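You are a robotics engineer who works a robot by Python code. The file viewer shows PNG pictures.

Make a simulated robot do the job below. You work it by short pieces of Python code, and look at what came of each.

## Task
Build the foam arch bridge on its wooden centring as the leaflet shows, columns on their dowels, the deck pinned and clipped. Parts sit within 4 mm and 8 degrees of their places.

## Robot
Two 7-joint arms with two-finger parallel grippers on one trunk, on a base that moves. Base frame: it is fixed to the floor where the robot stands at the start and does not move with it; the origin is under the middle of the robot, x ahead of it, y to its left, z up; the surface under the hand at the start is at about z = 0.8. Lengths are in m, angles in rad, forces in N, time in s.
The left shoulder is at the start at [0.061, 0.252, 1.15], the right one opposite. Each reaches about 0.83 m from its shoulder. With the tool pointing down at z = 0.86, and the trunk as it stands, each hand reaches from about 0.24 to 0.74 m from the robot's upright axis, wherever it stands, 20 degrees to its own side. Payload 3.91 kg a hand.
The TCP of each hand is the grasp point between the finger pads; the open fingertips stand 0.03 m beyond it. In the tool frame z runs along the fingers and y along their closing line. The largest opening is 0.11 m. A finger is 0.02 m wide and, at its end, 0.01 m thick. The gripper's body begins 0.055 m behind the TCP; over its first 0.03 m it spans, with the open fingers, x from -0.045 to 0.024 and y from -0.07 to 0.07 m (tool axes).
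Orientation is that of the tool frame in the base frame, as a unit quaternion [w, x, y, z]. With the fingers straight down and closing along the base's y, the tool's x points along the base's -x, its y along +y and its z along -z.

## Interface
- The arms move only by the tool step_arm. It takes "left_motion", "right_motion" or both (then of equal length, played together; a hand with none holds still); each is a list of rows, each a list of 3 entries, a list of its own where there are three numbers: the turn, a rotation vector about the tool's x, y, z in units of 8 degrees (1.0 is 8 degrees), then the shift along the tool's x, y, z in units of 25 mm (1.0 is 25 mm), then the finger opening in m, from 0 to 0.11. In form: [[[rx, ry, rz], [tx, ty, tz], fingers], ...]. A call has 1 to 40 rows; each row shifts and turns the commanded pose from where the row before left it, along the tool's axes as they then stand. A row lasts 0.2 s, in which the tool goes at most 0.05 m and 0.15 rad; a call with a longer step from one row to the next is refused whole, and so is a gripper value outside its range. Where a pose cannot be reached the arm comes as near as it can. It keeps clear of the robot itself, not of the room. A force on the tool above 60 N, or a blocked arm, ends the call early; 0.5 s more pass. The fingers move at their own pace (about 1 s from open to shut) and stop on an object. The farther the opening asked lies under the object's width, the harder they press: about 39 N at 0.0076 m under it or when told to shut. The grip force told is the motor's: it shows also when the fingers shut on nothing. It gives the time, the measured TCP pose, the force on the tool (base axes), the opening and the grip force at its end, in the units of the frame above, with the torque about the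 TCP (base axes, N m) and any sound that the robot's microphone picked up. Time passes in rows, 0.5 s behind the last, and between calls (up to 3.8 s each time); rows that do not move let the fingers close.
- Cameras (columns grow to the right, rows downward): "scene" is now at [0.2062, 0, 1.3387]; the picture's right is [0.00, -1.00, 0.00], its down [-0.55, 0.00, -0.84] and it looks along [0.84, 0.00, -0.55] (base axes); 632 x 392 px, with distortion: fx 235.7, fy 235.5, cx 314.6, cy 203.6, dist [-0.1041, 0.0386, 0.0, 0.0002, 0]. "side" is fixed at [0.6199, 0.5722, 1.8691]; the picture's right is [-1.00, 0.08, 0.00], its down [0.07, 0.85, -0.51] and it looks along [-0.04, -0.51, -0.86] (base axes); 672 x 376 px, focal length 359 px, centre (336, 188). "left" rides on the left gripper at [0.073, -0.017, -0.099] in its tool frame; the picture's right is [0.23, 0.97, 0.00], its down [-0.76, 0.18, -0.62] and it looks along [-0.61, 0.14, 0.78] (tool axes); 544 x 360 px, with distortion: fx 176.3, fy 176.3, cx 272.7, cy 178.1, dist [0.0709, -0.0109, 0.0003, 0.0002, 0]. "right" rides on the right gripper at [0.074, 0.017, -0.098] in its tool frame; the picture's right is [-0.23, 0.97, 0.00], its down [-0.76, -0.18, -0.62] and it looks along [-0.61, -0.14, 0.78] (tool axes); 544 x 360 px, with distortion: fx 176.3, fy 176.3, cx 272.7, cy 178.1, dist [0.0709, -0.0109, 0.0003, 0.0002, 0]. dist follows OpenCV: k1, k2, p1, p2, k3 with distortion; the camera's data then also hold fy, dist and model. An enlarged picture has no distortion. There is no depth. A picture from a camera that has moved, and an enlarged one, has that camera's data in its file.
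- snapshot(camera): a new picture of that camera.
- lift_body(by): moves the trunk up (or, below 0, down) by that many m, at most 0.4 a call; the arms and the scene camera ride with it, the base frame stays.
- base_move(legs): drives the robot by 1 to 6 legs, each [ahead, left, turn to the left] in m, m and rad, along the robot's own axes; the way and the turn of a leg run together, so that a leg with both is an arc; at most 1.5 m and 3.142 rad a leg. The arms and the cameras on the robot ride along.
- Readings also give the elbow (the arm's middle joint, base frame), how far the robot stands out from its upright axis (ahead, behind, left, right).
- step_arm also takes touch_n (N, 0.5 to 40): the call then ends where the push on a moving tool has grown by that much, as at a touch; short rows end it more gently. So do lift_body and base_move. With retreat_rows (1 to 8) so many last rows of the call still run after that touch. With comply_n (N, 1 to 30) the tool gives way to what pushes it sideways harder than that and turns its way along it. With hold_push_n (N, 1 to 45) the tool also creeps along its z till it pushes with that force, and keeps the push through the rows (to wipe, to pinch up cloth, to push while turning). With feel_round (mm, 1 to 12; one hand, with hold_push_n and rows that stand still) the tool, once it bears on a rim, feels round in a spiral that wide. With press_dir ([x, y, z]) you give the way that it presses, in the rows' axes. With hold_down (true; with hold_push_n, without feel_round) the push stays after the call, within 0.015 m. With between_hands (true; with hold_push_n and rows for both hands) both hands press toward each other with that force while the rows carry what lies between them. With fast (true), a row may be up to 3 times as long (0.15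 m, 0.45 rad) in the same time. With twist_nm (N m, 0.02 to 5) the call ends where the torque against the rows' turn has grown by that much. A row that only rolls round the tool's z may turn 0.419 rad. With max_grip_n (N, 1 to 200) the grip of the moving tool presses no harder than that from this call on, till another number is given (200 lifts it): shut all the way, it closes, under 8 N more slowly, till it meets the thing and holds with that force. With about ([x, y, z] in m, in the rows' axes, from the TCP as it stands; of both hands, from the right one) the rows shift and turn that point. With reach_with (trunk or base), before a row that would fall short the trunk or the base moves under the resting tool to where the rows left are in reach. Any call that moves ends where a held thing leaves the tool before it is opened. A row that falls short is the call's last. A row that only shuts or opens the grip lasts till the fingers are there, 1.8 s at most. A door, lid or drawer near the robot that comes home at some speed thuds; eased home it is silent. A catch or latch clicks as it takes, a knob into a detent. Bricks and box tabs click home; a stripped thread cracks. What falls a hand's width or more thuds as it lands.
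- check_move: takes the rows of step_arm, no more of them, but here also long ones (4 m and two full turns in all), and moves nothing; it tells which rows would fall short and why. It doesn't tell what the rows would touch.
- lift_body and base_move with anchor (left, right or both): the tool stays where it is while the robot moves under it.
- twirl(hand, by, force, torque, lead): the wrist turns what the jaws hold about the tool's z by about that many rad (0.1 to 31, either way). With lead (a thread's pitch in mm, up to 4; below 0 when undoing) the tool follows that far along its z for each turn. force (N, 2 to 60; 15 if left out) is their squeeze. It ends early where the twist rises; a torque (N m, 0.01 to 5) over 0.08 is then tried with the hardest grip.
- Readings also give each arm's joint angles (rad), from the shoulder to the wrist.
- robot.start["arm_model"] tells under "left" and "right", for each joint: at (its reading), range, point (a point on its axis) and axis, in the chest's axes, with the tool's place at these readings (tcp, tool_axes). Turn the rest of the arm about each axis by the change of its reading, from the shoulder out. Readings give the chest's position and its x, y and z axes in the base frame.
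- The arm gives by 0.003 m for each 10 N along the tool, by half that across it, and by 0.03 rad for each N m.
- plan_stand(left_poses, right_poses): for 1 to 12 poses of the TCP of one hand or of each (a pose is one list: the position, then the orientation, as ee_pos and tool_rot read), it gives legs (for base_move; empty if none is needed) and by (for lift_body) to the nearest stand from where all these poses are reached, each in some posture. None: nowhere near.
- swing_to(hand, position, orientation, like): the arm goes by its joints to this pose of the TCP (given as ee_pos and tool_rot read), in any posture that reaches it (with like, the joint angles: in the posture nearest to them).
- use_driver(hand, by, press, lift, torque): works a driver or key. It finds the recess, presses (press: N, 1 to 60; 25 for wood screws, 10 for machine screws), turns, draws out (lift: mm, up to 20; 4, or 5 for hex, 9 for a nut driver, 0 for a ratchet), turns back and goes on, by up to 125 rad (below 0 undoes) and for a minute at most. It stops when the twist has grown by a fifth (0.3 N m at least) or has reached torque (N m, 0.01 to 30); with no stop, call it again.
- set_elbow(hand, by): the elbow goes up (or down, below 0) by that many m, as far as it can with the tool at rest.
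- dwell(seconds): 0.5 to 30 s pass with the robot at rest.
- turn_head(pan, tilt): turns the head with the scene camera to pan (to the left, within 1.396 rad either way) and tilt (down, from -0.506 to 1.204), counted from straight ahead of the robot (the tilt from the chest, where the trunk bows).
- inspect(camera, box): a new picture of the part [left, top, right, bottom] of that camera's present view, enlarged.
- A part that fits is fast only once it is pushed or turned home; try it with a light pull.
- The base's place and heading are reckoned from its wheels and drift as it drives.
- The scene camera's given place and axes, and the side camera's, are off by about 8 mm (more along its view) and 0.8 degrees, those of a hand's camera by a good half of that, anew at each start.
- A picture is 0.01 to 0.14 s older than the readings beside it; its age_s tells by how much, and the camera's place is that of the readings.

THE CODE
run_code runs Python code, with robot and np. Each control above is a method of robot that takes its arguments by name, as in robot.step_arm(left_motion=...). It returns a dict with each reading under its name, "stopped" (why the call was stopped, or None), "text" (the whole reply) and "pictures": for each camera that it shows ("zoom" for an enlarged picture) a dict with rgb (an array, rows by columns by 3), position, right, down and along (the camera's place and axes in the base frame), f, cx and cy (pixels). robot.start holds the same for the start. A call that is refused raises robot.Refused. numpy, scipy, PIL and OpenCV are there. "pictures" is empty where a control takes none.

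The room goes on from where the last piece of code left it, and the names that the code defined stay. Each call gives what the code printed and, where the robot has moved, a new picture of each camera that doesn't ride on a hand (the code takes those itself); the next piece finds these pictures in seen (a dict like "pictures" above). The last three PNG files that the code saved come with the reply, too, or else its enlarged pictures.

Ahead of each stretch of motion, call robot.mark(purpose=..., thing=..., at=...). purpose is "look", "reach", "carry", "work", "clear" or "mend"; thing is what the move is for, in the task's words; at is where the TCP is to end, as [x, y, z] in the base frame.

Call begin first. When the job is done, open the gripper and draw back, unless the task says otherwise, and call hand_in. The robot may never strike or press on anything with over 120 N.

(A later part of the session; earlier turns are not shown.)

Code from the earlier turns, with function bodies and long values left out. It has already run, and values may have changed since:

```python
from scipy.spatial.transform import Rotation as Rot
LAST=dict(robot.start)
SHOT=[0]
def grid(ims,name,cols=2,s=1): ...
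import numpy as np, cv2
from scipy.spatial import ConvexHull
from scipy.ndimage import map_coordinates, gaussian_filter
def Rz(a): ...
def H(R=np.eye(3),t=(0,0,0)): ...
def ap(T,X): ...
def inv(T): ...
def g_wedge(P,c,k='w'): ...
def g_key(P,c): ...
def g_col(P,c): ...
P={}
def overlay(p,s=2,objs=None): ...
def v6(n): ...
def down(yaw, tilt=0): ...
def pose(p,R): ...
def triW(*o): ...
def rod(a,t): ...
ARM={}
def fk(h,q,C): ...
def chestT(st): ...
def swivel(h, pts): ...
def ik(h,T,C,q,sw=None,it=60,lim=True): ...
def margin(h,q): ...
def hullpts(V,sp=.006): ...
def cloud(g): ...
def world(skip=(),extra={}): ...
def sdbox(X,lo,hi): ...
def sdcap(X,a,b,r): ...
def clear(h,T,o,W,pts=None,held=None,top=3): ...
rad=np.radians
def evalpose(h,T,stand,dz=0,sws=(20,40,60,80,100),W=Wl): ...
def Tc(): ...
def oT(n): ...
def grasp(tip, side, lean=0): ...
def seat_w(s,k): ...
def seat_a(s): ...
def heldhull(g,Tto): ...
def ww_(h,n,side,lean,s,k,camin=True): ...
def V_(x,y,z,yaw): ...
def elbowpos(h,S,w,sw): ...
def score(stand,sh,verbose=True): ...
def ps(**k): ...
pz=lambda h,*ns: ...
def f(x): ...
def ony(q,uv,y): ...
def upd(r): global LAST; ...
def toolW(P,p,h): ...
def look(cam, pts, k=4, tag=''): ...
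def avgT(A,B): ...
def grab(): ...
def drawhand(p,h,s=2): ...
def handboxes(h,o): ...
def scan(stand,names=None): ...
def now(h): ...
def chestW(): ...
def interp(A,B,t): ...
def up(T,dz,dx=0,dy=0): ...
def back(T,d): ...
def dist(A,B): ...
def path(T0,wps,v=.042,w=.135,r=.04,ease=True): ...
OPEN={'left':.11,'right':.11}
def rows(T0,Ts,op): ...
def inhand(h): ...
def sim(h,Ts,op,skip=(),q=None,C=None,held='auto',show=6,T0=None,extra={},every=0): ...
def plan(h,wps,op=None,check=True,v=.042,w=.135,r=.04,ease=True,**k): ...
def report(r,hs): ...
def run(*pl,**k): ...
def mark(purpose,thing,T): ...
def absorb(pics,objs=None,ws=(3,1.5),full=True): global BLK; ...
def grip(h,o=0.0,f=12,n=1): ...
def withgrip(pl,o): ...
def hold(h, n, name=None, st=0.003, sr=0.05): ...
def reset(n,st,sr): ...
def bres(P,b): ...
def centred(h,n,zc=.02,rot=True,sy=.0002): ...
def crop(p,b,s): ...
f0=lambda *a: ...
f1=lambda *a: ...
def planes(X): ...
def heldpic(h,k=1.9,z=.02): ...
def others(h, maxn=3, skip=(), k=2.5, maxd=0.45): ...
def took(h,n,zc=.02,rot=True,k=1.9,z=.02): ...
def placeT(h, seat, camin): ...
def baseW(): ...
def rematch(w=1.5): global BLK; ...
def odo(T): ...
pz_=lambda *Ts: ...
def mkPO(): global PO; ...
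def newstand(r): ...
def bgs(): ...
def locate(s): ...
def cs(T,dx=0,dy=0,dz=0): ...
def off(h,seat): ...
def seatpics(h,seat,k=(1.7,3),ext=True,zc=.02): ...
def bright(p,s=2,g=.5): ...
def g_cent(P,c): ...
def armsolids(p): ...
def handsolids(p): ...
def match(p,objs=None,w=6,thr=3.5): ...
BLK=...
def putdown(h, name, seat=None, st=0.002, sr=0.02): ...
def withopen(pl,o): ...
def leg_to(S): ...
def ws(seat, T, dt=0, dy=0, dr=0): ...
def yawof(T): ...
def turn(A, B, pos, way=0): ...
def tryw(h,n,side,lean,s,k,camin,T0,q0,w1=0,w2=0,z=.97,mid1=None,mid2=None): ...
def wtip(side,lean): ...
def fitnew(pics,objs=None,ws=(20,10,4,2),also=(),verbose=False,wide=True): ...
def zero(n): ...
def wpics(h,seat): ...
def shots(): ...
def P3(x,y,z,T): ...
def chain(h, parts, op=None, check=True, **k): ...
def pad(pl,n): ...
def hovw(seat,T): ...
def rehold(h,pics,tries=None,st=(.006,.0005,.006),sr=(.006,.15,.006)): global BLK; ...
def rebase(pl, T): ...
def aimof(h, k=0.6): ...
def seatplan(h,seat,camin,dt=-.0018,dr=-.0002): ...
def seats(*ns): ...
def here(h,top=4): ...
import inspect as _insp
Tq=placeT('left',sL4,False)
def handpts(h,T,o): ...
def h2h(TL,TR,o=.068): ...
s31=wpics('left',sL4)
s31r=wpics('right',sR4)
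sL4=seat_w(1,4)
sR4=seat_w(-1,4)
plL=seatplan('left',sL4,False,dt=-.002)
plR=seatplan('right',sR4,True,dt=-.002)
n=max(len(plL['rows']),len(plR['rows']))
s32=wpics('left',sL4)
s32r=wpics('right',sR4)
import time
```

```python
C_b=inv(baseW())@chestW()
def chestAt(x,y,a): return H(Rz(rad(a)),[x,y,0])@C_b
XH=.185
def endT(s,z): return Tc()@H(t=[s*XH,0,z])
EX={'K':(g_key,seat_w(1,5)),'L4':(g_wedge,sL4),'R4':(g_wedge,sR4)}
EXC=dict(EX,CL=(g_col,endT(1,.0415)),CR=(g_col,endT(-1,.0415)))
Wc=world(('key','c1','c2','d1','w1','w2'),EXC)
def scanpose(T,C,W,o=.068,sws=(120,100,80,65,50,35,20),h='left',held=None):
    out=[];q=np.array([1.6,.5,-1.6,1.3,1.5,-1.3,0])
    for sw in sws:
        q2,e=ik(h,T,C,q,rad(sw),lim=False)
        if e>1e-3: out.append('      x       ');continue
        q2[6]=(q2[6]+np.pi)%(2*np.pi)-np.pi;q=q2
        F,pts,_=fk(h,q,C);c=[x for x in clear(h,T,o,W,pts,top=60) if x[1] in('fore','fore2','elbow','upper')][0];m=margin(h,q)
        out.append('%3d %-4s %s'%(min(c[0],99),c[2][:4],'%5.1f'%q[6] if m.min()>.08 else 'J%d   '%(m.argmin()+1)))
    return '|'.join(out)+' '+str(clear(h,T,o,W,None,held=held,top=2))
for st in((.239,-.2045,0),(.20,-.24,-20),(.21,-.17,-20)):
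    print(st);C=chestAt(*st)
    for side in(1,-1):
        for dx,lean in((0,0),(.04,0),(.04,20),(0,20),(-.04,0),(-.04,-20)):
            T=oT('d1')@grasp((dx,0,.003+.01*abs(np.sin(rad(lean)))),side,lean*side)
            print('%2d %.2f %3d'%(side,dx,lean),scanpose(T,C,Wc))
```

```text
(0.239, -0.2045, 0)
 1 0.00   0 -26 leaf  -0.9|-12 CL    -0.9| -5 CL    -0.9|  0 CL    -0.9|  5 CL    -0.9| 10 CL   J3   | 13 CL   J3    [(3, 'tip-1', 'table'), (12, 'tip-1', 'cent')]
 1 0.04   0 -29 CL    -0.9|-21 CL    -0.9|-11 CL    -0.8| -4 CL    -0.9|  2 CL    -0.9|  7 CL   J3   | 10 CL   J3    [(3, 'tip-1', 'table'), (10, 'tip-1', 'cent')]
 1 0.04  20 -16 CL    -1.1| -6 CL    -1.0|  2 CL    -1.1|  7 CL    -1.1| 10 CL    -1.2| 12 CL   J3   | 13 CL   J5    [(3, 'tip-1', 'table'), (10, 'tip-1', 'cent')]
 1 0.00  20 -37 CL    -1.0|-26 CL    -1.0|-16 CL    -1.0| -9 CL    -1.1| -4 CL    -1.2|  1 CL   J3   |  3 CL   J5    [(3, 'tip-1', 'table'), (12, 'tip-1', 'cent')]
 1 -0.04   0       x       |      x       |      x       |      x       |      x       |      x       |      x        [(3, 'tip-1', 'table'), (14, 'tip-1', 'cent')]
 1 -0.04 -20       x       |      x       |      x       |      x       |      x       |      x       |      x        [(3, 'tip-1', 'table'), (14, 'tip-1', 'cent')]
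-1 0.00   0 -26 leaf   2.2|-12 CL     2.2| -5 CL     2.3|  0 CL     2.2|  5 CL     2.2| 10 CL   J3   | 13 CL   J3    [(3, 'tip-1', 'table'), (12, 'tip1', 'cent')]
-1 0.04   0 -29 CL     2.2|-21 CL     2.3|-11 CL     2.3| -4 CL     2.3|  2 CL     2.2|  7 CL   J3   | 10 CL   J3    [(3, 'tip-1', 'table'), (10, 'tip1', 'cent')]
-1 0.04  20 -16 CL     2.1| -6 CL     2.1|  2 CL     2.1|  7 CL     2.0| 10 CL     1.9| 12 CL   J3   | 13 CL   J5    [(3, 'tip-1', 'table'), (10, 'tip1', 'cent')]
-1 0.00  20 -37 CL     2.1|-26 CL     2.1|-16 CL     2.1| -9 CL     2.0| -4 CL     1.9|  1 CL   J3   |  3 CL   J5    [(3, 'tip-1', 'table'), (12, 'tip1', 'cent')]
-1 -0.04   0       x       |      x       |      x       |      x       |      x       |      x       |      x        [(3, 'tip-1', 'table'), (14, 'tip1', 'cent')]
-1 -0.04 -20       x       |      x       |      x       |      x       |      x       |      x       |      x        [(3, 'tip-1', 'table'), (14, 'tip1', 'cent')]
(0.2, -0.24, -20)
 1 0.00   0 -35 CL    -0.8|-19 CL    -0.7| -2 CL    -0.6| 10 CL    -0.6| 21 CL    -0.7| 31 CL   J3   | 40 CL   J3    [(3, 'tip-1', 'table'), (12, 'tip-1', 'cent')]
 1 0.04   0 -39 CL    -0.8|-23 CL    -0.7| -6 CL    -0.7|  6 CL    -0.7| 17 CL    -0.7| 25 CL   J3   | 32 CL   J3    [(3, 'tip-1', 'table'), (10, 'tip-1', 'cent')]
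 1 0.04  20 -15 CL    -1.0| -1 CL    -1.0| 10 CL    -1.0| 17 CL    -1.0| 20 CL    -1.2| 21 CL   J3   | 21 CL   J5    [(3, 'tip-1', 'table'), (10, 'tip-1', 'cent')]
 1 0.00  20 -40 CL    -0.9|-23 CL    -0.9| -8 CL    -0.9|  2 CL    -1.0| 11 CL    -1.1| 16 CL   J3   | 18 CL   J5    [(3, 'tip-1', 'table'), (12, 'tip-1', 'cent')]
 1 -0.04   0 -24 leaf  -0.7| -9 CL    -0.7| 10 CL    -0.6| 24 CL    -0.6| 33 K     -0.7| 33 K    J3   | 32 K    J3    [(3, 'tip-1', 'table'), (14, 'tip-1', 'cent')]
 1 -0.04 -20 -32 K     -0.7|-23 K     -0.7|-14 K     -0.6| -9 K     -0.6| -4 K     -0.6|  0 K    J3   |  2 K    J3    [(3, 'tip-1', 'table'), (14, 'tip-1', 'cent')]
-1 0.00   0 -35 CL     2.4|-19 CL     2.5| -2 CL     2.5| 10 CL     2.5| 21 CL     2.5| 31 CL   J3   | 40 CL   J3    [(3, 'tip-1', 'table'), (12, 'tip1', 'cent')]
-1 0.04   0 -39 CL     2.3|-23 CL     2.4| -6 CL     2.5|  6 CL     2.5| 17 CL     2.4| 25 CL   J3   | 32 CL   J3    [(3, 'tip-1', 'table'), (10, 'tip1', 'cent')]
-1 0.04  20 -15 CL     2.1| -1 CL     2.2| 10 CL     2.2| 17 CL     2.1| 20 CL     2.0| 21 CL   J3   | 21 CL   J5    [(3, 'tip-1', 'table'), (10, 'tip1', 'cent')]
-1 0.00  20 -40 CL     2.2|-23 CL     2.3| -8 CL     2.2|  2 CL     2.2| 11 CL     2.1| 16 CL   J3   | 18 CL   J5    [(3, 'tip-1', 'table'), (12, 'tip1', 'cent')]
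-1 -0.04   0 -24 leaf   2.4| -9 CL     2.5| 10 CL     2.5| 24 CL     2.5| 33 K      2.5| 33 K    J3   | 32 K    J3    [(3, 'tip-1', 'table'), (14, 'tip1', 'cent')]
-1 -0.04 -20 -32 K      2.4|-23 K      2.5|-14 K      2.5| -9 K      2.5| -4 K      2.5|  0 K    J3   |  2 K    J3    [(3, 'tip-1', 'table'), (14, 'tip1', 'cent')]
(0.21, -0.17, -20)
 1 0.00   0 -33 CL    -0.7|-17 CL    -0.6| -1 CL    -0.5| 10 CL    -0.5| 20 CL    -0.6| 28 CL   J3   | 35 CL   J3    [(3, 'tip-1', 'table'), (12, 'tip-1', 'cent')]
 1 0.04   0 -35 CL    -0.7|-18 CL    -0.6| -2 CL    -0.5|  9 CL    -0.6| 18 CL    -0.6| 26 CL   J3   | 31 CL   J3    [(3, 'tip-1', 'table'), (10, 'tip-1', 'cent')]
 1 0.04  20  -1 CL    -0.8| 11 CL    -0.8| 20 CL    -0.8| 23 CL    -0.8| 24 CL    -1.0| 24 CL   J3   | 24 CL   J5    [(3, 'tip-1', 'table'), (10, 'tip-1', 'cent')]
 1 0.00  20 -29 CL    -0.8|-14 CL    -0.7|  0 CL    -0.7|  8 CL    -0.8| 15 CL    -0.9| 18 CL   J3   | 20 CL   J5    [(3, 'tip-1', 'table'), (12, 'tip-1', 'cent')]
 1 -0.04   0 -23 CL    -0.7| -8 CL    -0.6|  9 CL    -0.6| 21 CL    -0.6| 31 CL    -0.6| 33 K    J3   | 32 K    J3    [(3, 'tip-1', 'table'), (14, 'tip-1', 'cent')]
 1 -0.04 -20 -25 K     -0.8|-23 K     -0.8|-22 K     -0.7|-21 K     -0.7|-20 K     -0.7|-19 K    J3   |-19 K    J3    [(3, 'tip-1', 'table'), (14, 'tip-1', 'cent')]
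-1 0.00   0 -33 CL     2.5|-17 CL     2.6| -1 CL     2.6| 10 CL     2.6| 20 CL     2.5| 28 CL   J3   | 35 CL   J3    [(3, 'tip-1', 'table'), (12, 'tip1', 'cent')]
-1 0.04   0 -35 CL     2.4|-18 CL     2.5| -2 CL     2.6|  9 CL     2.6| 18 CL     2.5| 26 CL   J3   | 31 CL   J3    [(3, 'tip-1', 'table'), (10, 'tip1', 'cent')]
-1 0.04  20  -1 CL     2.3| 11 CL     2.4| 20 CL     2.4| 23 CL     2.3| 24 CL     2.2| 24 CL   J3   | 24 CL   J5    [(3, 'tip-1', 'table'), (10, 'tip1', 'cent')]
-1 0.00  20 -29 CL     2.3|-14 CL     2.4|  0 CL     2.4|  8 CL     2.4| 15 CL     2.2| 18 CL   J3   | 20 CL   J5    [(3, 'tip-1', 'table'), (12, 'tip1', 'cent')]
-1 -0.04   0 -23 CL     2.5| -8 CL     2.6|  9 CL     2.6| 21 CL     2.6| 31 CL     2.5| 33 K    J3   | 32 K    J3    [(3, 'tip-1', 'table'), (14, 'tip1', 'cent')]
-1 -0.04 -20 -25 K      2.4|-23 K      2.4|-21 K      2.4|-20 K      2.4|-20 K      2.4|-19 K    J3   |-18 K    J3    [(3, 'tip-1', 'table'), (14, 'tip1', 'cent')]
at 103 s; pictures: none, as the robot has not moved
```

```python
src=r'''
from scipy.ndimage import distance_transform_edt
from scipy.interpolate import BSpline
G0=np.array([.2,-.62,.78]);GS=.003;GN=np.array([245,385,130])
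def sdf(W):
    occ=np.ones(GN,bool)
    for n,X in W.items():
        i=np.round((X-G0)/GS).astype(int);i=i[np.all((i>=0)&(i<GN),1)];occ[i[:,0],i[:,1],i[:,2]]=False
    return distance_transform_edt(occ).astype(np.float32)*GS
def sq(D,X):
    s=X.shape[:-1];X=X.reshape(-1,3);u=(X-G0)/GS;uc=np.clip(u,0,GN-1)
    d=map_coordinates(D,uc.T,order=1,mode='nearest')+np.linalg.norm(u-uc,axis=1)*GS-.001
    d=np.minimum(d,.91-.05*X[:,1]-X[:,0]);d=np.minimum(d,np.where(X[:,1]>-.6,X[:,2]-P['zt'],1))
    return d.reshape(s)
def boxpts(lo,hi,sp):
    ax=[np.linspace(a,b,max(2,int(np.ceil((b-a)/sp))+1)) for a,b in zip(lo,hi)];X=np.stack(np.meshgrid(*ax),-1).reshape(-1,3)
    return X[np.any((np.abs(X-lo)<1e-9)|(np.abs(X-hi)<1e-9),1)]
def handcloud(h,o):
    B=handboxes(h,o);f=np.concatenate([boxpts(np.array(lo),np.array(hi),.02) for k,(lo,hi) in B.items() if k[:3] in('tip','fin')])
    b=np.concatenate([boxpts(np.array(lo),np.array(hi),.026) for k,(lo,hi) in B.items() if k[:3] not in('tip','fin')]);return f,b
def brod(a,t):
    K=np.array([[0,-a[2],a[1]],[a[2],0,-a[0]],[-a[1],a[0],0]]);return np.eye(3)+np.sin(t)[:,None,None]*K+(1-np.cos(t))[:,None,None]*(K@K)
def bfk(h,q,C):
    m=ARM[h];N=len(q);R=np.tile(C[:3,:3],(N,1,1));t=np.tile(C[:3,3],(N,1));pts=np.zeros((N,7,3));axs=np.zeros((N,7,3))
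    for i in range(7):
        p=R@m['pt'][i]+t;pts[:,i]=p;axs[:,i]=R@m['ax'][i];R=R@brod(m['ax'][i],q[:,i]-m['q0'][i]);t=p-R@m['pt'][i]
    return R@m['T'][:3,:3],R@m['T'][:3,3]+t,pts,axs
def bik(h,R,x,C,q,it=2):
    for _ in range(it):
        F,t,pts,axs=bfk(h,q,C);E=R@F.transpose(0,2,1);w=.5*np.stack([E[:,2,1]-E[:,1,2],E[:,0,2]-E[:,2,0],E[:,1,0]-E[:,0,1]],1)
        e=np.c_[x-t,.3*w];J=np.concatenate([np.cross(axs,t[:,None]-pts),.3*axs],2).transpose(0,2,1)
        dq=(J.transpose(0,2,1)@np.linalg.solve(J@J.transpose(0,2,1)+1e-5*np.eye(6),e[...,None]))[...,0]
        q=q+dq*np.minimum(1,.4/(np.abs(dq).max(1,keepdims=True)+1e-12))
    return q,pts,np.abs(e).max(1)
def bsw(h,pts):
    d=pts[...,5,:]-pts[...,1,:];d/=np.linalg.norm(d,axis=-1,keepdims=True);u=np.array([0,0,1.])-d*d[...,2:];u/=np.linalg.norm(u,axis=-1,keepdims=True)
    s=np.cross(u,d)*(1 if h=='left' else -1);e=pts[...,3,:]-pts[...,1,:];return np.degrees(np.arctan2((e*s).sum(-1),(e*u).sum(-1)))
RD=down(0)
def to6(T,near=None):
    e=Rot.from_matrix(T[:3,:3]@RD.T).as_euler('ZYX')
    if near is not None: e[0]=near+(e[0]-near+np.pi)%(2*np.pi)-np.pi
    return np.r_[T[:3,3],e]
def R6(v): return (Rot.from_euler('ZYX',v[...,3:].reshape(-1,3)).as_matrix()@RD).reshape(v.shape[:-1]+(3,3))
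def T6(v): return H(R6(v[None])[0],v[:3])
def basis(n,m):
    k=np.r_[0,0,np.linspace(0,1,n-1),1,1];return BSpline.design_matrix(np.linspace(0,1-1e-12,m),k,2).toarray()
def optpath(h,T1,D,o,d0,d1,T0=None,q0=None,C=None,held=None,yaw1=None,sw=None,marg=(.022,.03,.03),gens=25,N=120,nm=2,seed=0,init=None,slope=.35,quiet=False,wsw=.02):
    # d0, d1: straight ways out and in (vectors); free control points between them
    T0=now(h) if T0 is None else T0;q0=np.array(LAST[h+'_joint angles']) if q0 is None else q0;C=chestW() if C is None else C
    q0,_=ik(h,T0,C,q0);a=to6(T0);b=to6(T1,a[3] if yaw1 is None else a[3]+rad(yaw1));z=np.zeros(3)
    d0=np.r_[d0,z];d1=np.r_[d1,z];A=[a,a+d0*.66,a+d0*1.33];Bb=[b+d1*1.33,b+d1*.66,b]
    M0=np.array([A[-1]+(Bb[0]-A[-1])*(i+1)/(nm+1) for i in range(nm)]);B=basis(6+nm,56)
    f,bd=handcloud(h,o)
    if held is not None: f=np.r_[f,held]
    rng=np.random.default_rng(seed);mu=np.zeros((nm,6));mu[:,2]=.04
    if init is not None: mu=init.copy()
    sg=np.tile([.04,.04,.04,.2,.1,.1],(nm,1));L=ARM[h]['lim'];best=None
    tt=np.array([.33,.45,.62,.8,1.]);rr=np.array([.07,.07,.06,.06,.078])
    for g in range(gens):
        X=mu+sg*rng.standard_normal((N,nm,6));X[0]=mu
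        if best is not None: X[1]=best[1]
        K=np.concatenate([np.tile(A,(N,1,1)),M0+X,np.tile(Bb,(N,1,1))],1);V=np.einsum('mk,nkj->nmj',B,K);R=R6(V);x=V[...,:3]
        q=np.tile(q0,(N,1));Q=[];PT=[];E=[]
        for i in range(V.shape[1]):
            q,pts,e=bik(h,R[:,i],x[:,i],C,q);Q.append(q);PT.append(pts);E.append(e)
        Q=np.stack(Q,1);PT=np.stack(PT,1);E=np.stack(E,1)
        ds=np.linalg.norm(np.diff(x,axis=1),axis=2);da=np.arccos(np.clip((np.einsum('nmij,nmij->nm',R[:,1:],R[:,:-1])-1)/2,-1,1));dq=np.abs(np.diff(Q,axis=1)).max(2)
        cf=sq(D,np.einsum('nmij,pj->nmpi',R,f)+x[:,:,None]).min(2);cb=sq(D,np.einsum('nmij,pj->nmpi',R,bd)+x[:,:,None]).min(2)
        w=x-.19*R[...,2];el=PT[:,:,3];sh=PT[:,:,1]
        S=np.stack([w,x-.135*R[...,2]]+[w+(el-w)*t for t in tt]+[el+(sh-el)*t for t in(.15,.3,.45,.6)],2);ca=(sq(D,S)-np.r_[.058,.042,rr,[.065]*4]).min(2)
        s=np.c_[np.zeros(N),np.cumsum(ds,1)];s0=np.maximum(s-np.linalg.norm(d0)*.8,0);s1=np.maximum(s[:,-1:]-s-np.linalg.norm(d1)*.8,0);pen=0
        for c,m in zip((cf,cb,ca),marg):
            need=np.minimum(m,np.minimum(c[:,:1]-.001+slope*s0,c[:,-1:]-.001+slope*s1));pen=pen+(np.maximum(need-c,0)*1000).max(1)+(np.maximum(need-c,0)*1000).mean(1)
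        pen=pen+np.maximum(.02-ca[:,-1],0)*500
        mg=np.minimum(Q-L[:,0],L[:,1]-Q).min(2);pen=pen+np.maximum(np.minimum(.15,mg[:,:1]-.01)-mg,0).max(1)*100+np.maximum(E.max(1)-.003,0)*1000
        swv=bsw(h,PT[:,-1]);tm=np.maximum(np.maximum(ds/.04,da/.13),dq/.17).sum(1)
        acc=np.linalg.norm(np.diff(K[:,1:-1,:3],2,axis=1),axis=2).sum(1)
        cost=tm*.5+ds.sum(1)/.04*.5+da.sum(1)/.13*.35+acc*6+np.abs(X[:,:,3:]).sum((1,2))*.5+pen
        if sw is not None: cost=cost+wsw*(np.maximum(sw[0]-swv,0)+np.maximum(swv-sw[1],0))**2
        o_=np.argsort(cost);i=o_[0]
        if best is None or cost[i]<=best[0]: best=(cost[i],X[i].copy(),K[i].copy(),Q[i].copy(),dict(pen=pen[i],rows=tm[i],len=ds[i].sum(),turn=da[i].sum(),sw=swv[i],mg=mg[i].min(),arm=ca[i].min()*1000,armend=ca[i,-1]*1000,body=cb[i].min()*1000))
        el_=X[o_[:N//8]];mu=el_.mean(0);sg=.35*sg+.65*(el_.std(0)*1.15+1e-4)
    if not quiet: print('cost %.1f'%best[0],{k:round(float(v),2) for k,v in best[4].items()},'q',np.round(best[3][-1],2))
    return dict(h=h,K=best[2],Q=best[3],q=best[3][-1],X=best[1],info=best[4],cost=best[0],T1=T1,T0=T0)
def timed(K,Q=None,v=.042,w=.135,v0=.012,v1=.008,k0=.45,k1=.35):
    m=551;V=basis(len(K),m)@K;R=R6(V);ds=np.linalg.norm(np.diff(V[:,:3],axis=0),axis=1);da=np.arccos(np.clip((np.einsum('mij,mij->m',R[1:],R[:-1])-1)/2,-1,1))
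    s=np.cumsum(ds);vv=np.minimum(v,np.minimum(v0+k0*s,v1+k1*(s[-1]-s)));c=np.maximum(ds/vv,da/w)
    if Q is not None: c=np.maximum(c,np.repeat(np.abs(np.diff(Q,axis=0)).max(1),10)/10/.19)
    c=np.r_[0,np.cumsum(c+1e-9)];n=int(np.ceil(c[-1]));u=np.interp(np.arange(1,n+1)/n*c[-1],c,np.arange(m))
    return [T6(np.array([np.interp(x,np.arange(m),V[:,j]) for j in range(6)])) for x in u]
def mkplan(op,o,check=True,tk={},**k):
    h=op['h'];Ts=timed(op['K'],op['Q'],**tk);ops=o(Ts) if callable(o) else [o]*len(Ts);R_=rows(now(h),Ts,ops)
    if check:
        sim(h,Ts,ops,**k);print('   ',robot.check_move(**{h+'_motion':R_[:40]})['text'])
    return dict(h=h,rows=R_,Ts=Ts,T=Ts[-1])
def heldpts(g,I,sp=.016):
    X=ap(I,cloud(g));_,i=np.unique(np.round(X/sp).astype(int),axis=0,return_index=True);V=X[ConvexHull(X).vertices]
    _,j=np.unique(np.round(V/.004).astype(int),axis=0,return_index=True);return np.r_[X[i],V[j]]
'''
open('lib5.py','w').write(src);exec(compile(src,'lib5.py','exec'))
t=time.time();D=sdf(world((),{'L4':(g_wedge,sL4),'R4':(g_wedge,sR4)}));print(time.time()-t)
print(yawof(oT('key')),np.round(oT('key')[:3,3],3),{n:len(X) for n,X in world().items()})
T0=now('left')
for side,lean in((1,0),(-1,0)):
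    t=time.time();Tk=oT('key')@grasp((0,0,.02),side,lean)
    op=optpath('left',Tk,D,.068,-T0[:3,2]*.03,[0,0,.04],gens=15);print(time.time()-t);print(np.round(op['K'],3))
```

```text
1.9379003047943115
97.6055325090566 [0.351 0.288 0.802] {'key': 804, 'd2': 1208, 'd1': 1208, 'c1': 1391, 'c2': 1391, 'w1': 114, 'w2': 114, 'n1': 274, 'n2': 274, 'clip': 372, 'rack': 1970, 'cent': 15539, 'leaf': 5717, 'aR': 876, 'aL': 876, 'L1': 655, 'R1': 655, 'L2': 655, 'R2': 655, 'L3': 655, 'R3': 655}
cost 26.4 {'pen': 2.47, 'rows': 17.41, 'len': 0.68, 'turn': 0.49, 'sw': 37.28, 'mg': 0.16, 'arm': 34.35, 'armend': 34.35, 'body': 27.88} q [ 0.75  1.83 -1.7   2.22  0.92 -0.63 -0.72]
4.835811138153076
[[ 0.703 -0.151  0.99   1.618  0.454 -0.003]
 [ 0.703 -0.142  1.008  1.618  0.454 -0.003]
 [ 0.702 -0.134  1.026  1.618  0.454 -0.003]
 [ 0.658  0.008  1.051  1.626  0.279 -0.061]
 [ 0.395  0.299  0.933  1.646  0.074 -0.043]
 [ 0.351  0.288  0.905  1.704  0.     0.   ]
 [ 0.351  0.288  0.878  1.704  0.     0.   ]
 [ 0.351  0.288  0.852  1.704  0.     0.   ]]
cost 135.2 {'pen': 94.63, 'rows': 31.48, 'len': 0.72, 'turn': 3.62, 'sw': 29.41, 'mg': -0.77, 'arm': 34.35, 'armend': 34.35, 'body': -0.55} q [ 0.28  1.83 -1.32  2.22  0.84 -0.53 -3.71]
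4.777132987976074
[[ 0.703 -0.151  0.99   1.618  0.454 -0.003]
 [ 0.703 -0.142  1.008  1.618  0.454 -0.003]
 [ 0.702 -0.134  1.026  1.618  0.454 -0.003]
 [ 0.658  0.046  1.102  0.676  1.008 -1.063]
 [ 0.437  0.274  0.971 -0.149  0.191 -0.282]
 [ 0.351  0.288  0.905 -1.438  0.     0.   ]
 [ 0.351  0.288  0.878 -1.438  0.     0.   ]
 [ 0.351  0.288  0.852 -1.438  0.     0.   ]]
at 103 s; pictures: none, as the robot has not moved
```

```python
EX4={'L4':(g_wedge,sL4),'R4':(g_wedge,sR4)}
T0=now('left');A=now('right')
Tk=oT('key')@grasp((0,0,.02),1,0)
op=optpath('left',Tk,D,.068,-T0[:3,2]*.032,[0,0,.042],gens=35,marg=(.03,.035,.035));print(np.round(op['K'],3));print(np.round(op['Q'][::5],2))
plL=mkplan(op,.068,held=None,extra=EX4,show=10)
plR=plan('right',[back(A,.055),P3(.675,-.48,1.085,A)],op=.068,r=.02,v=.03,held=None,extra=EX4,show=6)
# next leg, for a look ahead
I=inv(Tk)@oT('key');Dk=sdf(world(('key',),EX4));Tp=seat_w(1,5)@inv(I)
op2=optpath('left',up(Tp,.016),Dk,.05,[0,0,.03],[0,0,.035],T0=Tk,q0=op['q'],held=heldpts(g_key,I),gens=25);print(np.round(op2['K'],3))
```

```text
cost 27.6 {'pen': 3.36, 'rows': 17.79, 'len': 0.7, 'turn': 0.49, 'sw': 37.19, 'mg': 0.16, 'arm': 34.35, 'armend': 34.35, 'body': 27.91} q [ 0.74  1.83 -1.7   2.22  0.92 -0.63 -0.72]
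[[ 0.703 -0.151  0.99   1.618  0.454 -0.003]
 [ 0.703 -0.142  1.009  1.618  0.454 -0.003]
 [ 0.702 -0.133  1.029  1.618  0.454 -0.003]
 [ 0.609  0.065  1.051  1.645  0.287 -0.061]
 [ 0.374  0.322  0.919  1.678  0.044 -0.061]
 [ 0.351  0.288  0.908  1.704  0.     0.   ]
 [ 0.351  0.288  0.88   1.704  0.     0.   ]
 [ 0.351  0.288  0.852  1.704  0.     0.   ]]
[[ 1.2   0.49 -1.17  1.65  1.35 -1.34 -0.49]
 [ 1.22  0.51 -1.15  1.68  1.37 -1.37 -0.48]
 [ 1.24  0.53 -1.14  1.7   1.4  -1.39 -0.48]
 [ 1.23  0.65 -1.11  1.83  1.42 -1.42 -0.46]
 [ 1.19  0.96 -1.06  2.07  1.47 -1.45 -0.48]
 [ 1.02  1.44 -1.06  2.3   1.49 -1.29 -0.66]
 [ 0.81  1.92 -1.33  2.34  1.38 -0.83 -0.97]
 [ 0.74  2.01 -1.54  2.28  1.25 -0.62 -1.03]
 [ 0.74  1.99 -1.58  2.32  1.12 -0.65 -0.9 ]
 [ 0.74  1.95 -1.62  2.32  1.05 -0.67 -0.82]
 [ 0.74  1.9  -1.65  2.28  0.99 -0.65 -0.78]
 [ 0.74  1.83 -1.7   2.22  0.92 -0.63 -0.72]]
left 21 rows; ik err 0.0000, limit margin 0.16 (J4 row 12), max dq 0.13, swivel [113, 110, 102, 87, 66, 45, 38] 37 q [ 0.75  1.83 -1.71  2.22  0.92 -0.63 -0.72]
    tip/L4 8@1, tip/key 9@18, tip/cent 16@0, tip/L3 17@0, tip/table 20@20, back/c1 28@17, fin/c1 31@13, flange/c1 33@20, body/c2 37@15, body/leaf 40@7
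    every row is in reach
right 10 rows; ik err 0.0000, limit margin 0.66 (J6 row 9), max dq 0.07, swivel [106, 106, 105, 104, 104, 103, 102, 102, 101, 101] 101 q [ 1.26  1.11 -1.08  1.74 -1.13  1.34 -1.09]
    tip/R4 9@0, tip/R3 13@0, tip/cent 17@0, tip/R2 58@0, body/R3 62@0, body/R4 63@0
    every row is in reach
cost 27.1 {'pen': 1.81, 'rows': 19.79, 'len': 0.77, 'turn': 0.37, 'sw': 113.75, 'mg': 0.15, 'arm': 34.35, 'armend': 36.29, 'body': 27.84} q [ 1.38  0.13 -1.25  1.4   1.2  -1.78 -0.34]
[[ 0.351  0.288  0.852  1.704  0.     0.   ]
 [ 0.351  0.288  0.872  1.704  0.     0.   ]
 [ 0.351  0.288  0.892  1.704  0.     0.   ]
 [ 0.439  0.304  0.97   1.632  0.132 -0.036]
 [ 0.586  0.059  1.067  1.667  0.192 -0.029]
 [ 0.706 -0.206  1.07   1.623  0.     0.   ]
 [ 0.706 -0.206  1.046  1.623  0.     0.   ]
 [ 0.706 -0.206  1.023  1.623  0.     0.   ]]
at 103 s; pictures: scene, side
```

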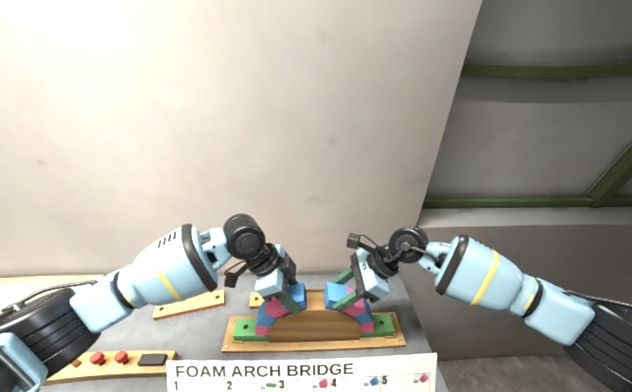

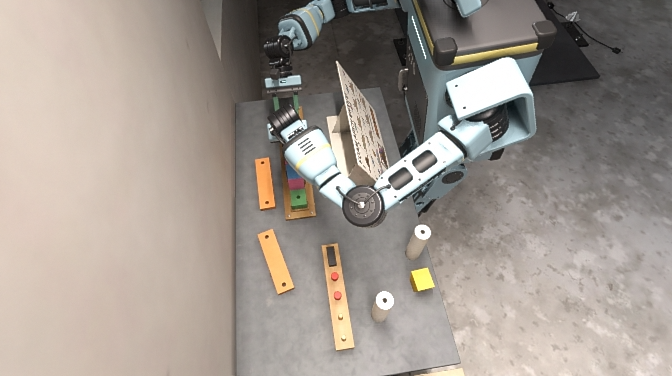

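```python
op=optpath('left',Tk,D,.068,-T0[:3,2]*.032,[0,0,.05],gens=35,marg=(.05,.05,.04),slope=.3);print(np.round(op['K'],3))
plL=mkplan(op,.068,held=None,extra=EX4,show=10)
Wd=world()
for i,T in enumerate(plL['Ts']): print(i,np.round(T[:3,3],3),clear('left',T,.068,{k:Wd[k] for k in('c1','c2','leaf')},top=2))
```

```text
cost 27.2 {'pen': 3.47, 'rows': 18.49, 'len': 0.71, 'turn': 0.52, 'sw': 37.77, 'mg': 0.17, 'arm': 34.35, 'armend': 34.35, 'body': 27.93} q [ 0.77  1.83 -1.73  2.22  0.92 -0.63 -0.73]
[[ 0.703 -0.151  0.99   1.618  0.454 -0.003]
 [ 0.703 -0.142  1.009  1.618  0.454 -0.003]
 [ 0.702 -0.133  1.029  1.618  0.454 -0.003]
 [ 0.604  0.091  1.029  1.639  0.304  0.002]
 [ 0.412  0.31   0.973  1.582  0.145 -0.097]
 [ 0.351  0.288  0.919  1.704  0.     0.   ]
 [ 0.351  0.288  0.885  1.704  0.     0.   ]
 [ 0.351  0.288  0.852  1.704  0.     0.   ]]
left 21 rows; ik err 0.0000, limit margin 0.17 (J4 row 16), max dq 0.19, swivel [113, 110, 101, 85, 64, 45, 39] 37 q [ 0.77  1.83 -1.73  2.22  0.92 -0.63 -0.73]
    tip/L4 8@1, tip/key 9@18, tip/cent 16@0, tip/L3 16@1, tip/table 20@20, back/c1 28@17, flange/c1 33@20, fin/c2 39@14, body/leaf 48@6, wrist/c1 48@20
    every row is in reach
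0 [ 0.703 -0.144  1.004] [(121, 'body', 'leaf'), (130, 'fin-1', 'leaf')]
1 [ 0.7   -0.131  1.022] [(119, 'body', 'leaf'), (128, 'fin-1', 'leaf')]
2 [ 0.686 -0.098  1.027] [(106, 'body', 'leaf'), (116, 'fin-1', 'leaf')]
3 [ 0.67  -0.059  1.028] [(92, 'body', 'leaf'), (101, 'fin-1', 'leaf')]
4 [ 0.653 -0.021  1.029] [(74, 'body', 'leaf'), (85, 'fin-1', 'leaf')]
5 [0.635 0.017 1.028] [(60, 'body', 'leaf'), (67, 'fin-1', 'leaf')]
6 [0.615 0.054 1.025] [(48, 'body', 'leaf'), (55, 'fin-1', 'leaf')]
7 [0.593 0.089 1.022] [(60, 'body', 'leaf'), (67, 'fin-1', 'leaf')]
8 [0.569 0.123 1.017] [(81, 'back', 'leaf'), (89, 'body', 'leaf')]
9 [0.544 0.157 1.011] [(105, 'back', 'leaf'), (119, 'tip-1', 'leaf')]
10 [0.518 0.188 1.004] [(96, 'tip-1', 'c1'), (108, 'cam', 'c2')]
11 [0.491 0.219 0.996] [(70, 'tip-1', 'c1'), (97, 'cam', 'c2')]
12 [0.463 0.249 0.987] [(53, 'tip-1', 'c1'), (82, 'fin1', 'c2')]
13 [0.433 0.276 0.975] [(52, 'fin1', 'c2'), (53, 'tip-1', 'c1')]
14 [0.401 0.297 0.96 ] [(39, 'fin1', 'c2'), (53, 'body', 'c2')]
15 [0.375 0.297 0.94 ] [(51, 'body', 'c2'), (53, 'back', 'c1')]
16 [0.357 0.291 0.919] [(34, 'back', 'c1'), (52, 'body', 'c1')]
17 [0.351 0.288 0.894] [(28, 'back', 'c1'), (49, 'flange', 'c1')]
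18 [0.351 0.288 0.875] [(28, 'back', 'c1'), (39, 'flange', 'c1')]
19 [0.351 0.288 0.861] [(28, 'back', 'c1'), (29, 'tip-1', 'table')]
20 [0.351 0.288 0.852] [(20, 'tip-1', 'table'), (28, 'back', 'c1')]
at 103 s; pictures: scene, side
```

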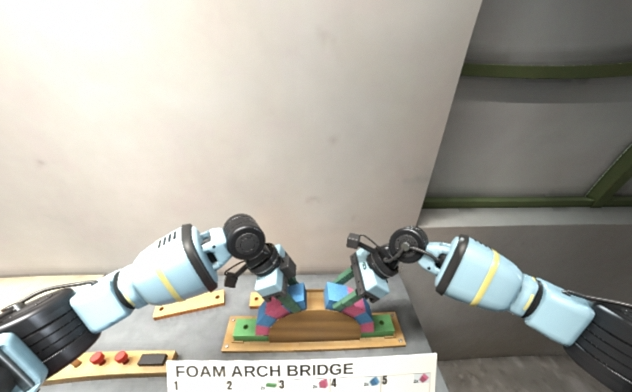

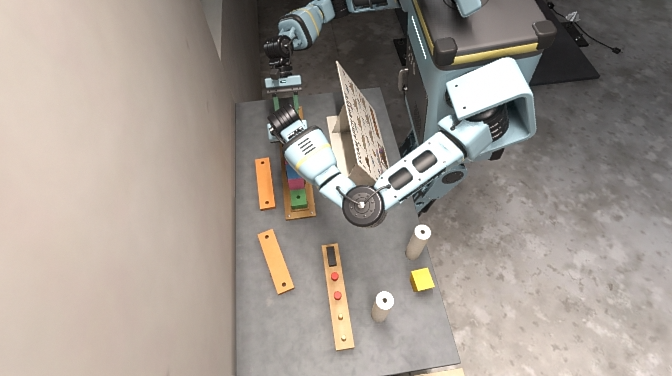

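```python
op=optpath('left',Tk,D,.068,-T0[:3,2]*.04,[0,0,.05],gens=30,marg=(.05,.05,.04),slope=.3,init=op['X'])
plL=mkplan(op,.068,held=None,extra=EX4,show=10,tk=dict(v=.038,v0=.01,k0=.35))
assert op['info']['pen']<6
putdown('left','L4',sL4);putdown('right','R4',sR4)
mark('clear','blue arch wedges',plR['T'])
r=robot.step_arm(left_motion=[[[0,0,0],[0,0,0],.068]],right_motion=[[[0,0,0],[0,0,0],.068]]);OPEN.update(left=.068,right=.068)
mark('reach','yellow keystone',Tk)
n=len(plL['rows']);r=run(withgrip(plL,0.0),pad(plR,n+2),max_grip_n=20)
s33,nm=took('left','key',zc=.025,z=.01);BLK.append(centred('left',nm))
s33b=look('scene',['L4','R4'],6)+look('side',['L4'],6)+look('right',['R4'],3)
fitnew(s33b,ws=(8,4,2,1.5),also=('L4','R4'));seats('L4','R4');grid([overlay(p,1.2) for p in s33b],'b.png')
```

```text
cost 27.1 {'pen': 3.52, 'rows': 18.33, 'len': 0.71, 'turn': 0.51, 'sw': 37.66, 'mg': 0.17, 'arm': 34.35, 'armend': 34.35, 'body': 27.93} q [ 0.77  1.83 -1.72  2.22  0.92 -0.63 -0.72]
left 23 rows; ik err 0.0000, limit margin 0.17 (J4 row 18), max dq 0.19, swivel [113, 112, 105, 94, 77, 57, 42, 38] 37 q [ 0.77  1.83 -1.72  2.22  0.92 -0.63 -0.72]
    tip/L4 9@0, tip/key 9@20, tip/cent 14@0, tip/L3 17@0, tip/table 20@22, back/c1 28@19, flange/c1 33@22, fin/c2 38@16, body/leaf 47@8, wrist/c1 48@22
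    every row is in reach
left t 110.0 at [0.3489 0.2907 0.8504] F [-0.5, -0.1, 1.2] M [-0.01, 0.04, 0.01] open 0.0498 grip 18.5 q [ 0.74  1.83 -1.7   2.21  0.93 -0.62 -0.73] sw 37
right t 110.0 at [ 0.6766 -0.4808  1.0826] F [-0.3, 0.6, 1.0] M [0.04, 0.01, -0.02] open 0.068 grip 0.0 q [ 1.25  1.1  -1.06  1.73 -1.15  1.36 -1.09] sw 102
["left joints allow a turn about the tool's z of: [4.712, -4.363]", "right joints allow a turn about the tool's z of: [4.189, -1.92]", 'stops so far: 1']
   off aim (tool mm, deg) [ 2.5 -1.8  1.7] [ 0.37 -0.09 -0.16]
   off aim (tool mm, deg) [-2.2  1.6  1.3] [ 0.15 -0.55  0.08]
fit 864 med 0.18 {'c2': (143, 0.14), 'clip': (18, 0.21), 'n2': (76, 0.29), 'n1': (107, 0.29), 'rack': (304, 0.14), 'd2': (209, 0.23), 'c1': (7, 0.93)}
fit 995 med 0.20 {'c2': (143, 0.14), 'clip': (18, 0.21), 'n2': (76, 0.29), 'n1': (107, 0.29), 'rack': (304, 0.14), 'd2': (209, 0.24), 'keyh': (130, 0.32), 'c1': (8, 0.9)}
moved by grip [ 0.1  2.1 -0.1  0.5 -1.3  6.5] centre in tool [-2.   0.1 22.4] shot [-0.4 -0.3  1.  -0.3 -0.1 -0.2]
fit 2603 med 0.22 {'R4': (361, 0.2), 'aL': (28, 0.08), 'aR': (59, 0.4), 'R1': (45, 1.54), 'L1': (5, 1.1), 'cent': (1013, 0.22), 'R3': (138, 0.64), 'L2': (130, 0.33), 'L4': (355, 0.14), 'R2': (116, 0.67), 'd1': (180, 0.06), 'L3': (173, 0.29)}
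L4 [ 1.   0.1 -0. ] [-0.4  0.1 -0.3] | R4 [ 1.7 -0.2  0.1] [ 0.2 -0.2  0.1] |
at 110 s; pictures: scene, side, a.png, b.png
```

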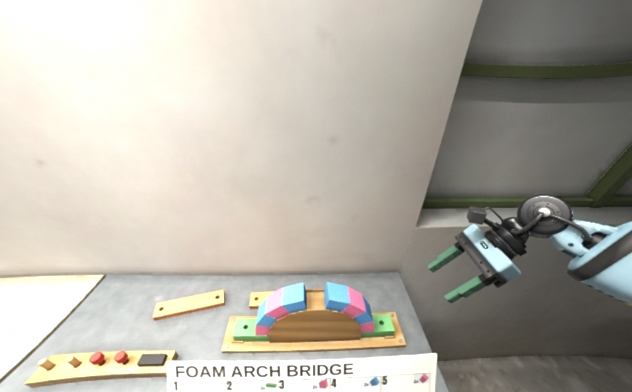

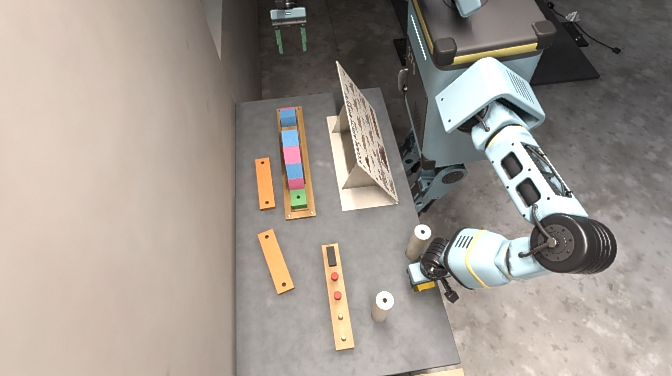

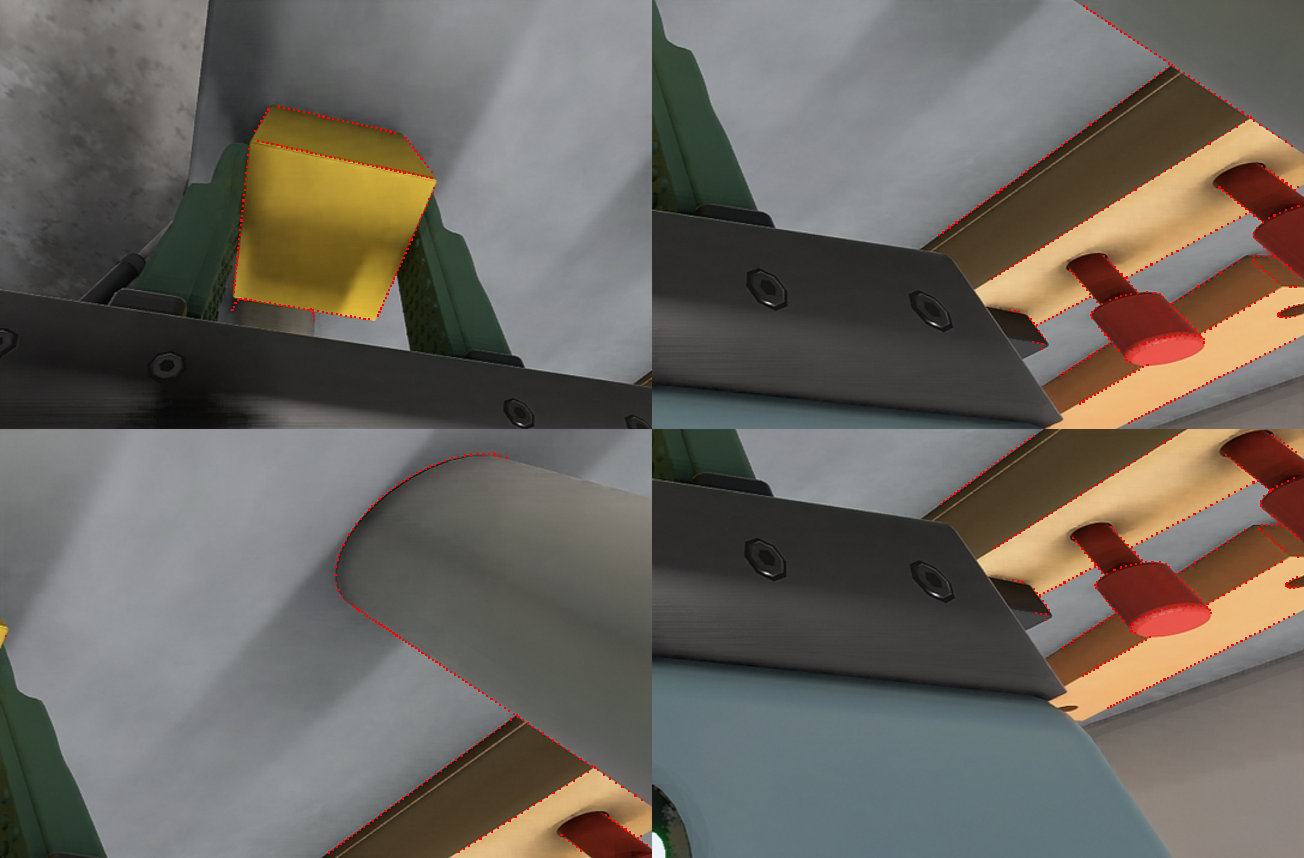

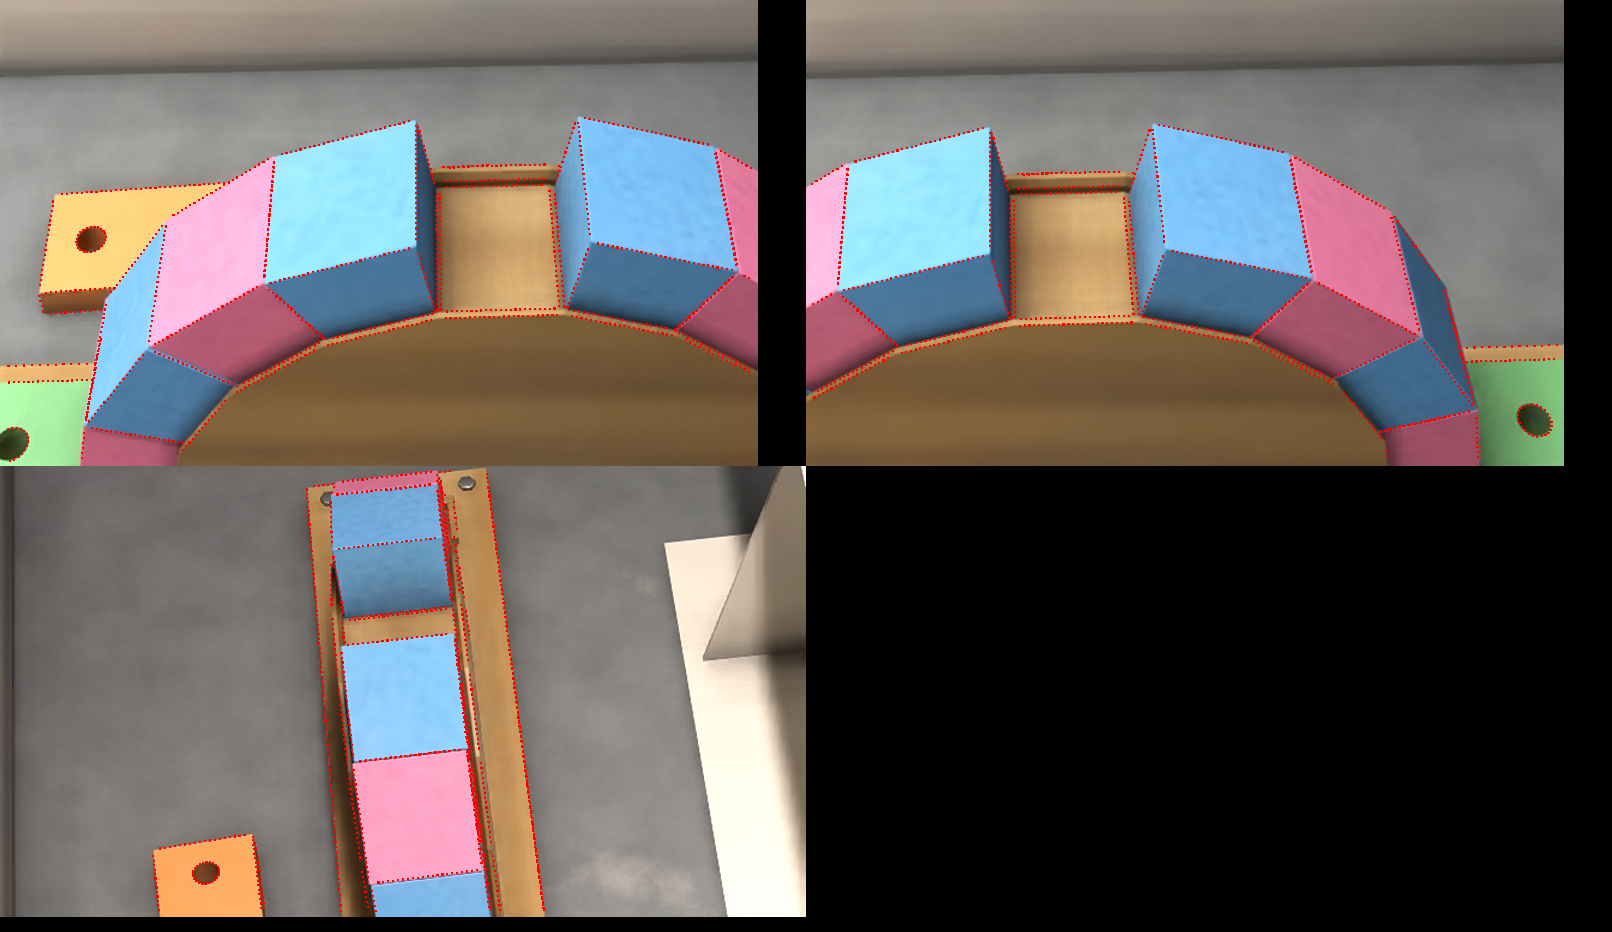

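```python
absorb(s33+s33b,ws=(1.5,));seats('L4','R4')
sK=seat_w(1,5);I=inhand('left');TK=placeT('left',sK,False) 
if TK[1,0]<0: TK=placeT('left',sK,True)
print(np.round(TK,3))
D=sdf(world())
op=optpath('left',up(TK,.03),D,.05,[0,0,.04],[0,0,.028],held=heldpts(g_key,I),gens=35,marg=(.04,.045,.04),slope=.35);print(np.round(op['K'],3))
plL=mkplan(op,0.0,show=10,tk=dict(v=.036,v0=.012,k0=.4))
print(min(h2h(T,now('right')) for T in plL['Ts']))
```

```text
n 108168 par 641 med 0.159 <1px 0.968
L4 [ 1.   0.1 -0. ] [-0.4  0.1 -0.3] | R4 [ 1.7 -0.2  0.1] [ 0.2 -0.2  0.1] | 
[[-0.051  0.999 -0.003  0.706]
 [ 0.999  0.051 -0.003 -0.204]
 [-0.003 -0.003 -1.     1.004]
 [ 0.     0.     0.     1.   ]]
cost 35.5 {'pen': 6.86, 'rows': 22.39, 'len': 0.79, 'turn': 0.84, 'sw': 114.29, 'mg': 0.15, 'arm': 35.8, 'armend': 40.6, 'body': 29.96} q [ 1.39  0.13 -1.23  1.41  1.21 -1.8  -0.33]
[[ 0.349  0.29   0.849  1.707  0.002  0.006]
 [ 0.349  0.29   0.876  1.707  0.002  0.006]
 [ 0.349  0.29   0.903  1.707  0.002  0.006]
 [ 0.443  0.307  1.026  1.444  0.434 -0.027]
 [ 0.608  0.044  1.077  1.569  0.283  0.027]
 [ 0.706 -0.204  1.072  1.621  0.003  0.003]
 [ 0.706 -0.204  1.053  1.621  0.003  0.003]
 [ 0.706 -0.204  1.034  1.621  0.003  0.003]]
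left 27 rows; ik err 0.0000, limit margin 0.17 (J6 row 22), max dq 0.19, swivel [37, 45, 64, 89, 110, 114, 113] 113 q [ 1.4   0.14 -1.25  1.41  1.23 -1.79 -0.33]
    held/table 7@0, held/L4 7@26, held/R4 8@26, tip/L4 18@26, tip/R4 22@26, tip/table 24@0, held/cent 24@26, back/c1 30@0, held/c2 31@6, flange/c1 36@0
    every row is in reach
0.20444142124576198
at 110 s; pictures: scene, side
```

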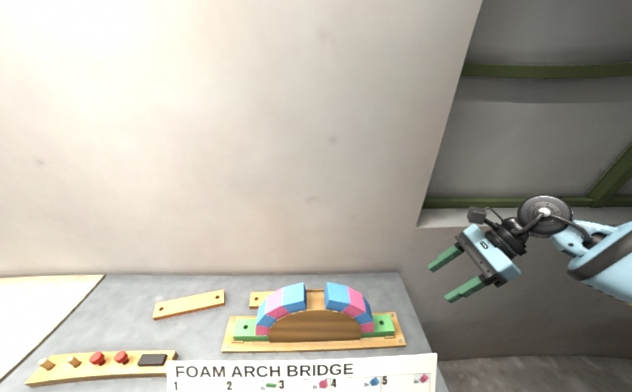

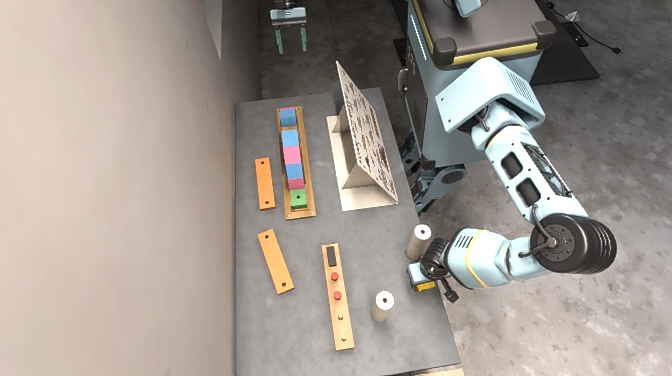

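```python
def manual(op,pts,ori=None):
    K=op['K'].copy();n=len(pts);A=K[:3];B=K[-3:]
    M=np.array([A[-1]+(B[0]-A[-1])*(i+1)/(n+1) for i in range(n)]);M[:,:3]=pts
    if ori is not None: M[:,3:]=ori
    return dict(op,K=np.r_[A,M,B],Q=None)
o2=manual(op,[(.385,.30,1.0),(.60,.13,1.075),(.69,-.14,1.095)])
plL=mkplan(o2,0.0,show=14,tk=dict(v=.036,v0=.012,k0=.4))
```

```text
left 26 rows; ik err 0.0000, limit margin 0.00 (J6 row 16), max dq 0.17, swivel [37, 50, 77, 108, 117, 119, 118] 118 q [ 1.34  0.11 -1.16  1.41  1.15 -1.85 -0.36]
    held/table 7@0, held/L4 7@25, held/R4 8@25, tip/L4 18@25, tip/R4 22@25, tip/table 24@0, held/cent 24@25, elbow/leaf 27@25, back/c1 30@0, held/c1 32@5, flange/c1 36@0, upper/leaf 37@25, tip/cent 42@25, held/c2 44@5
    every row is in reach
at 110 s; pictures: scene, side
```

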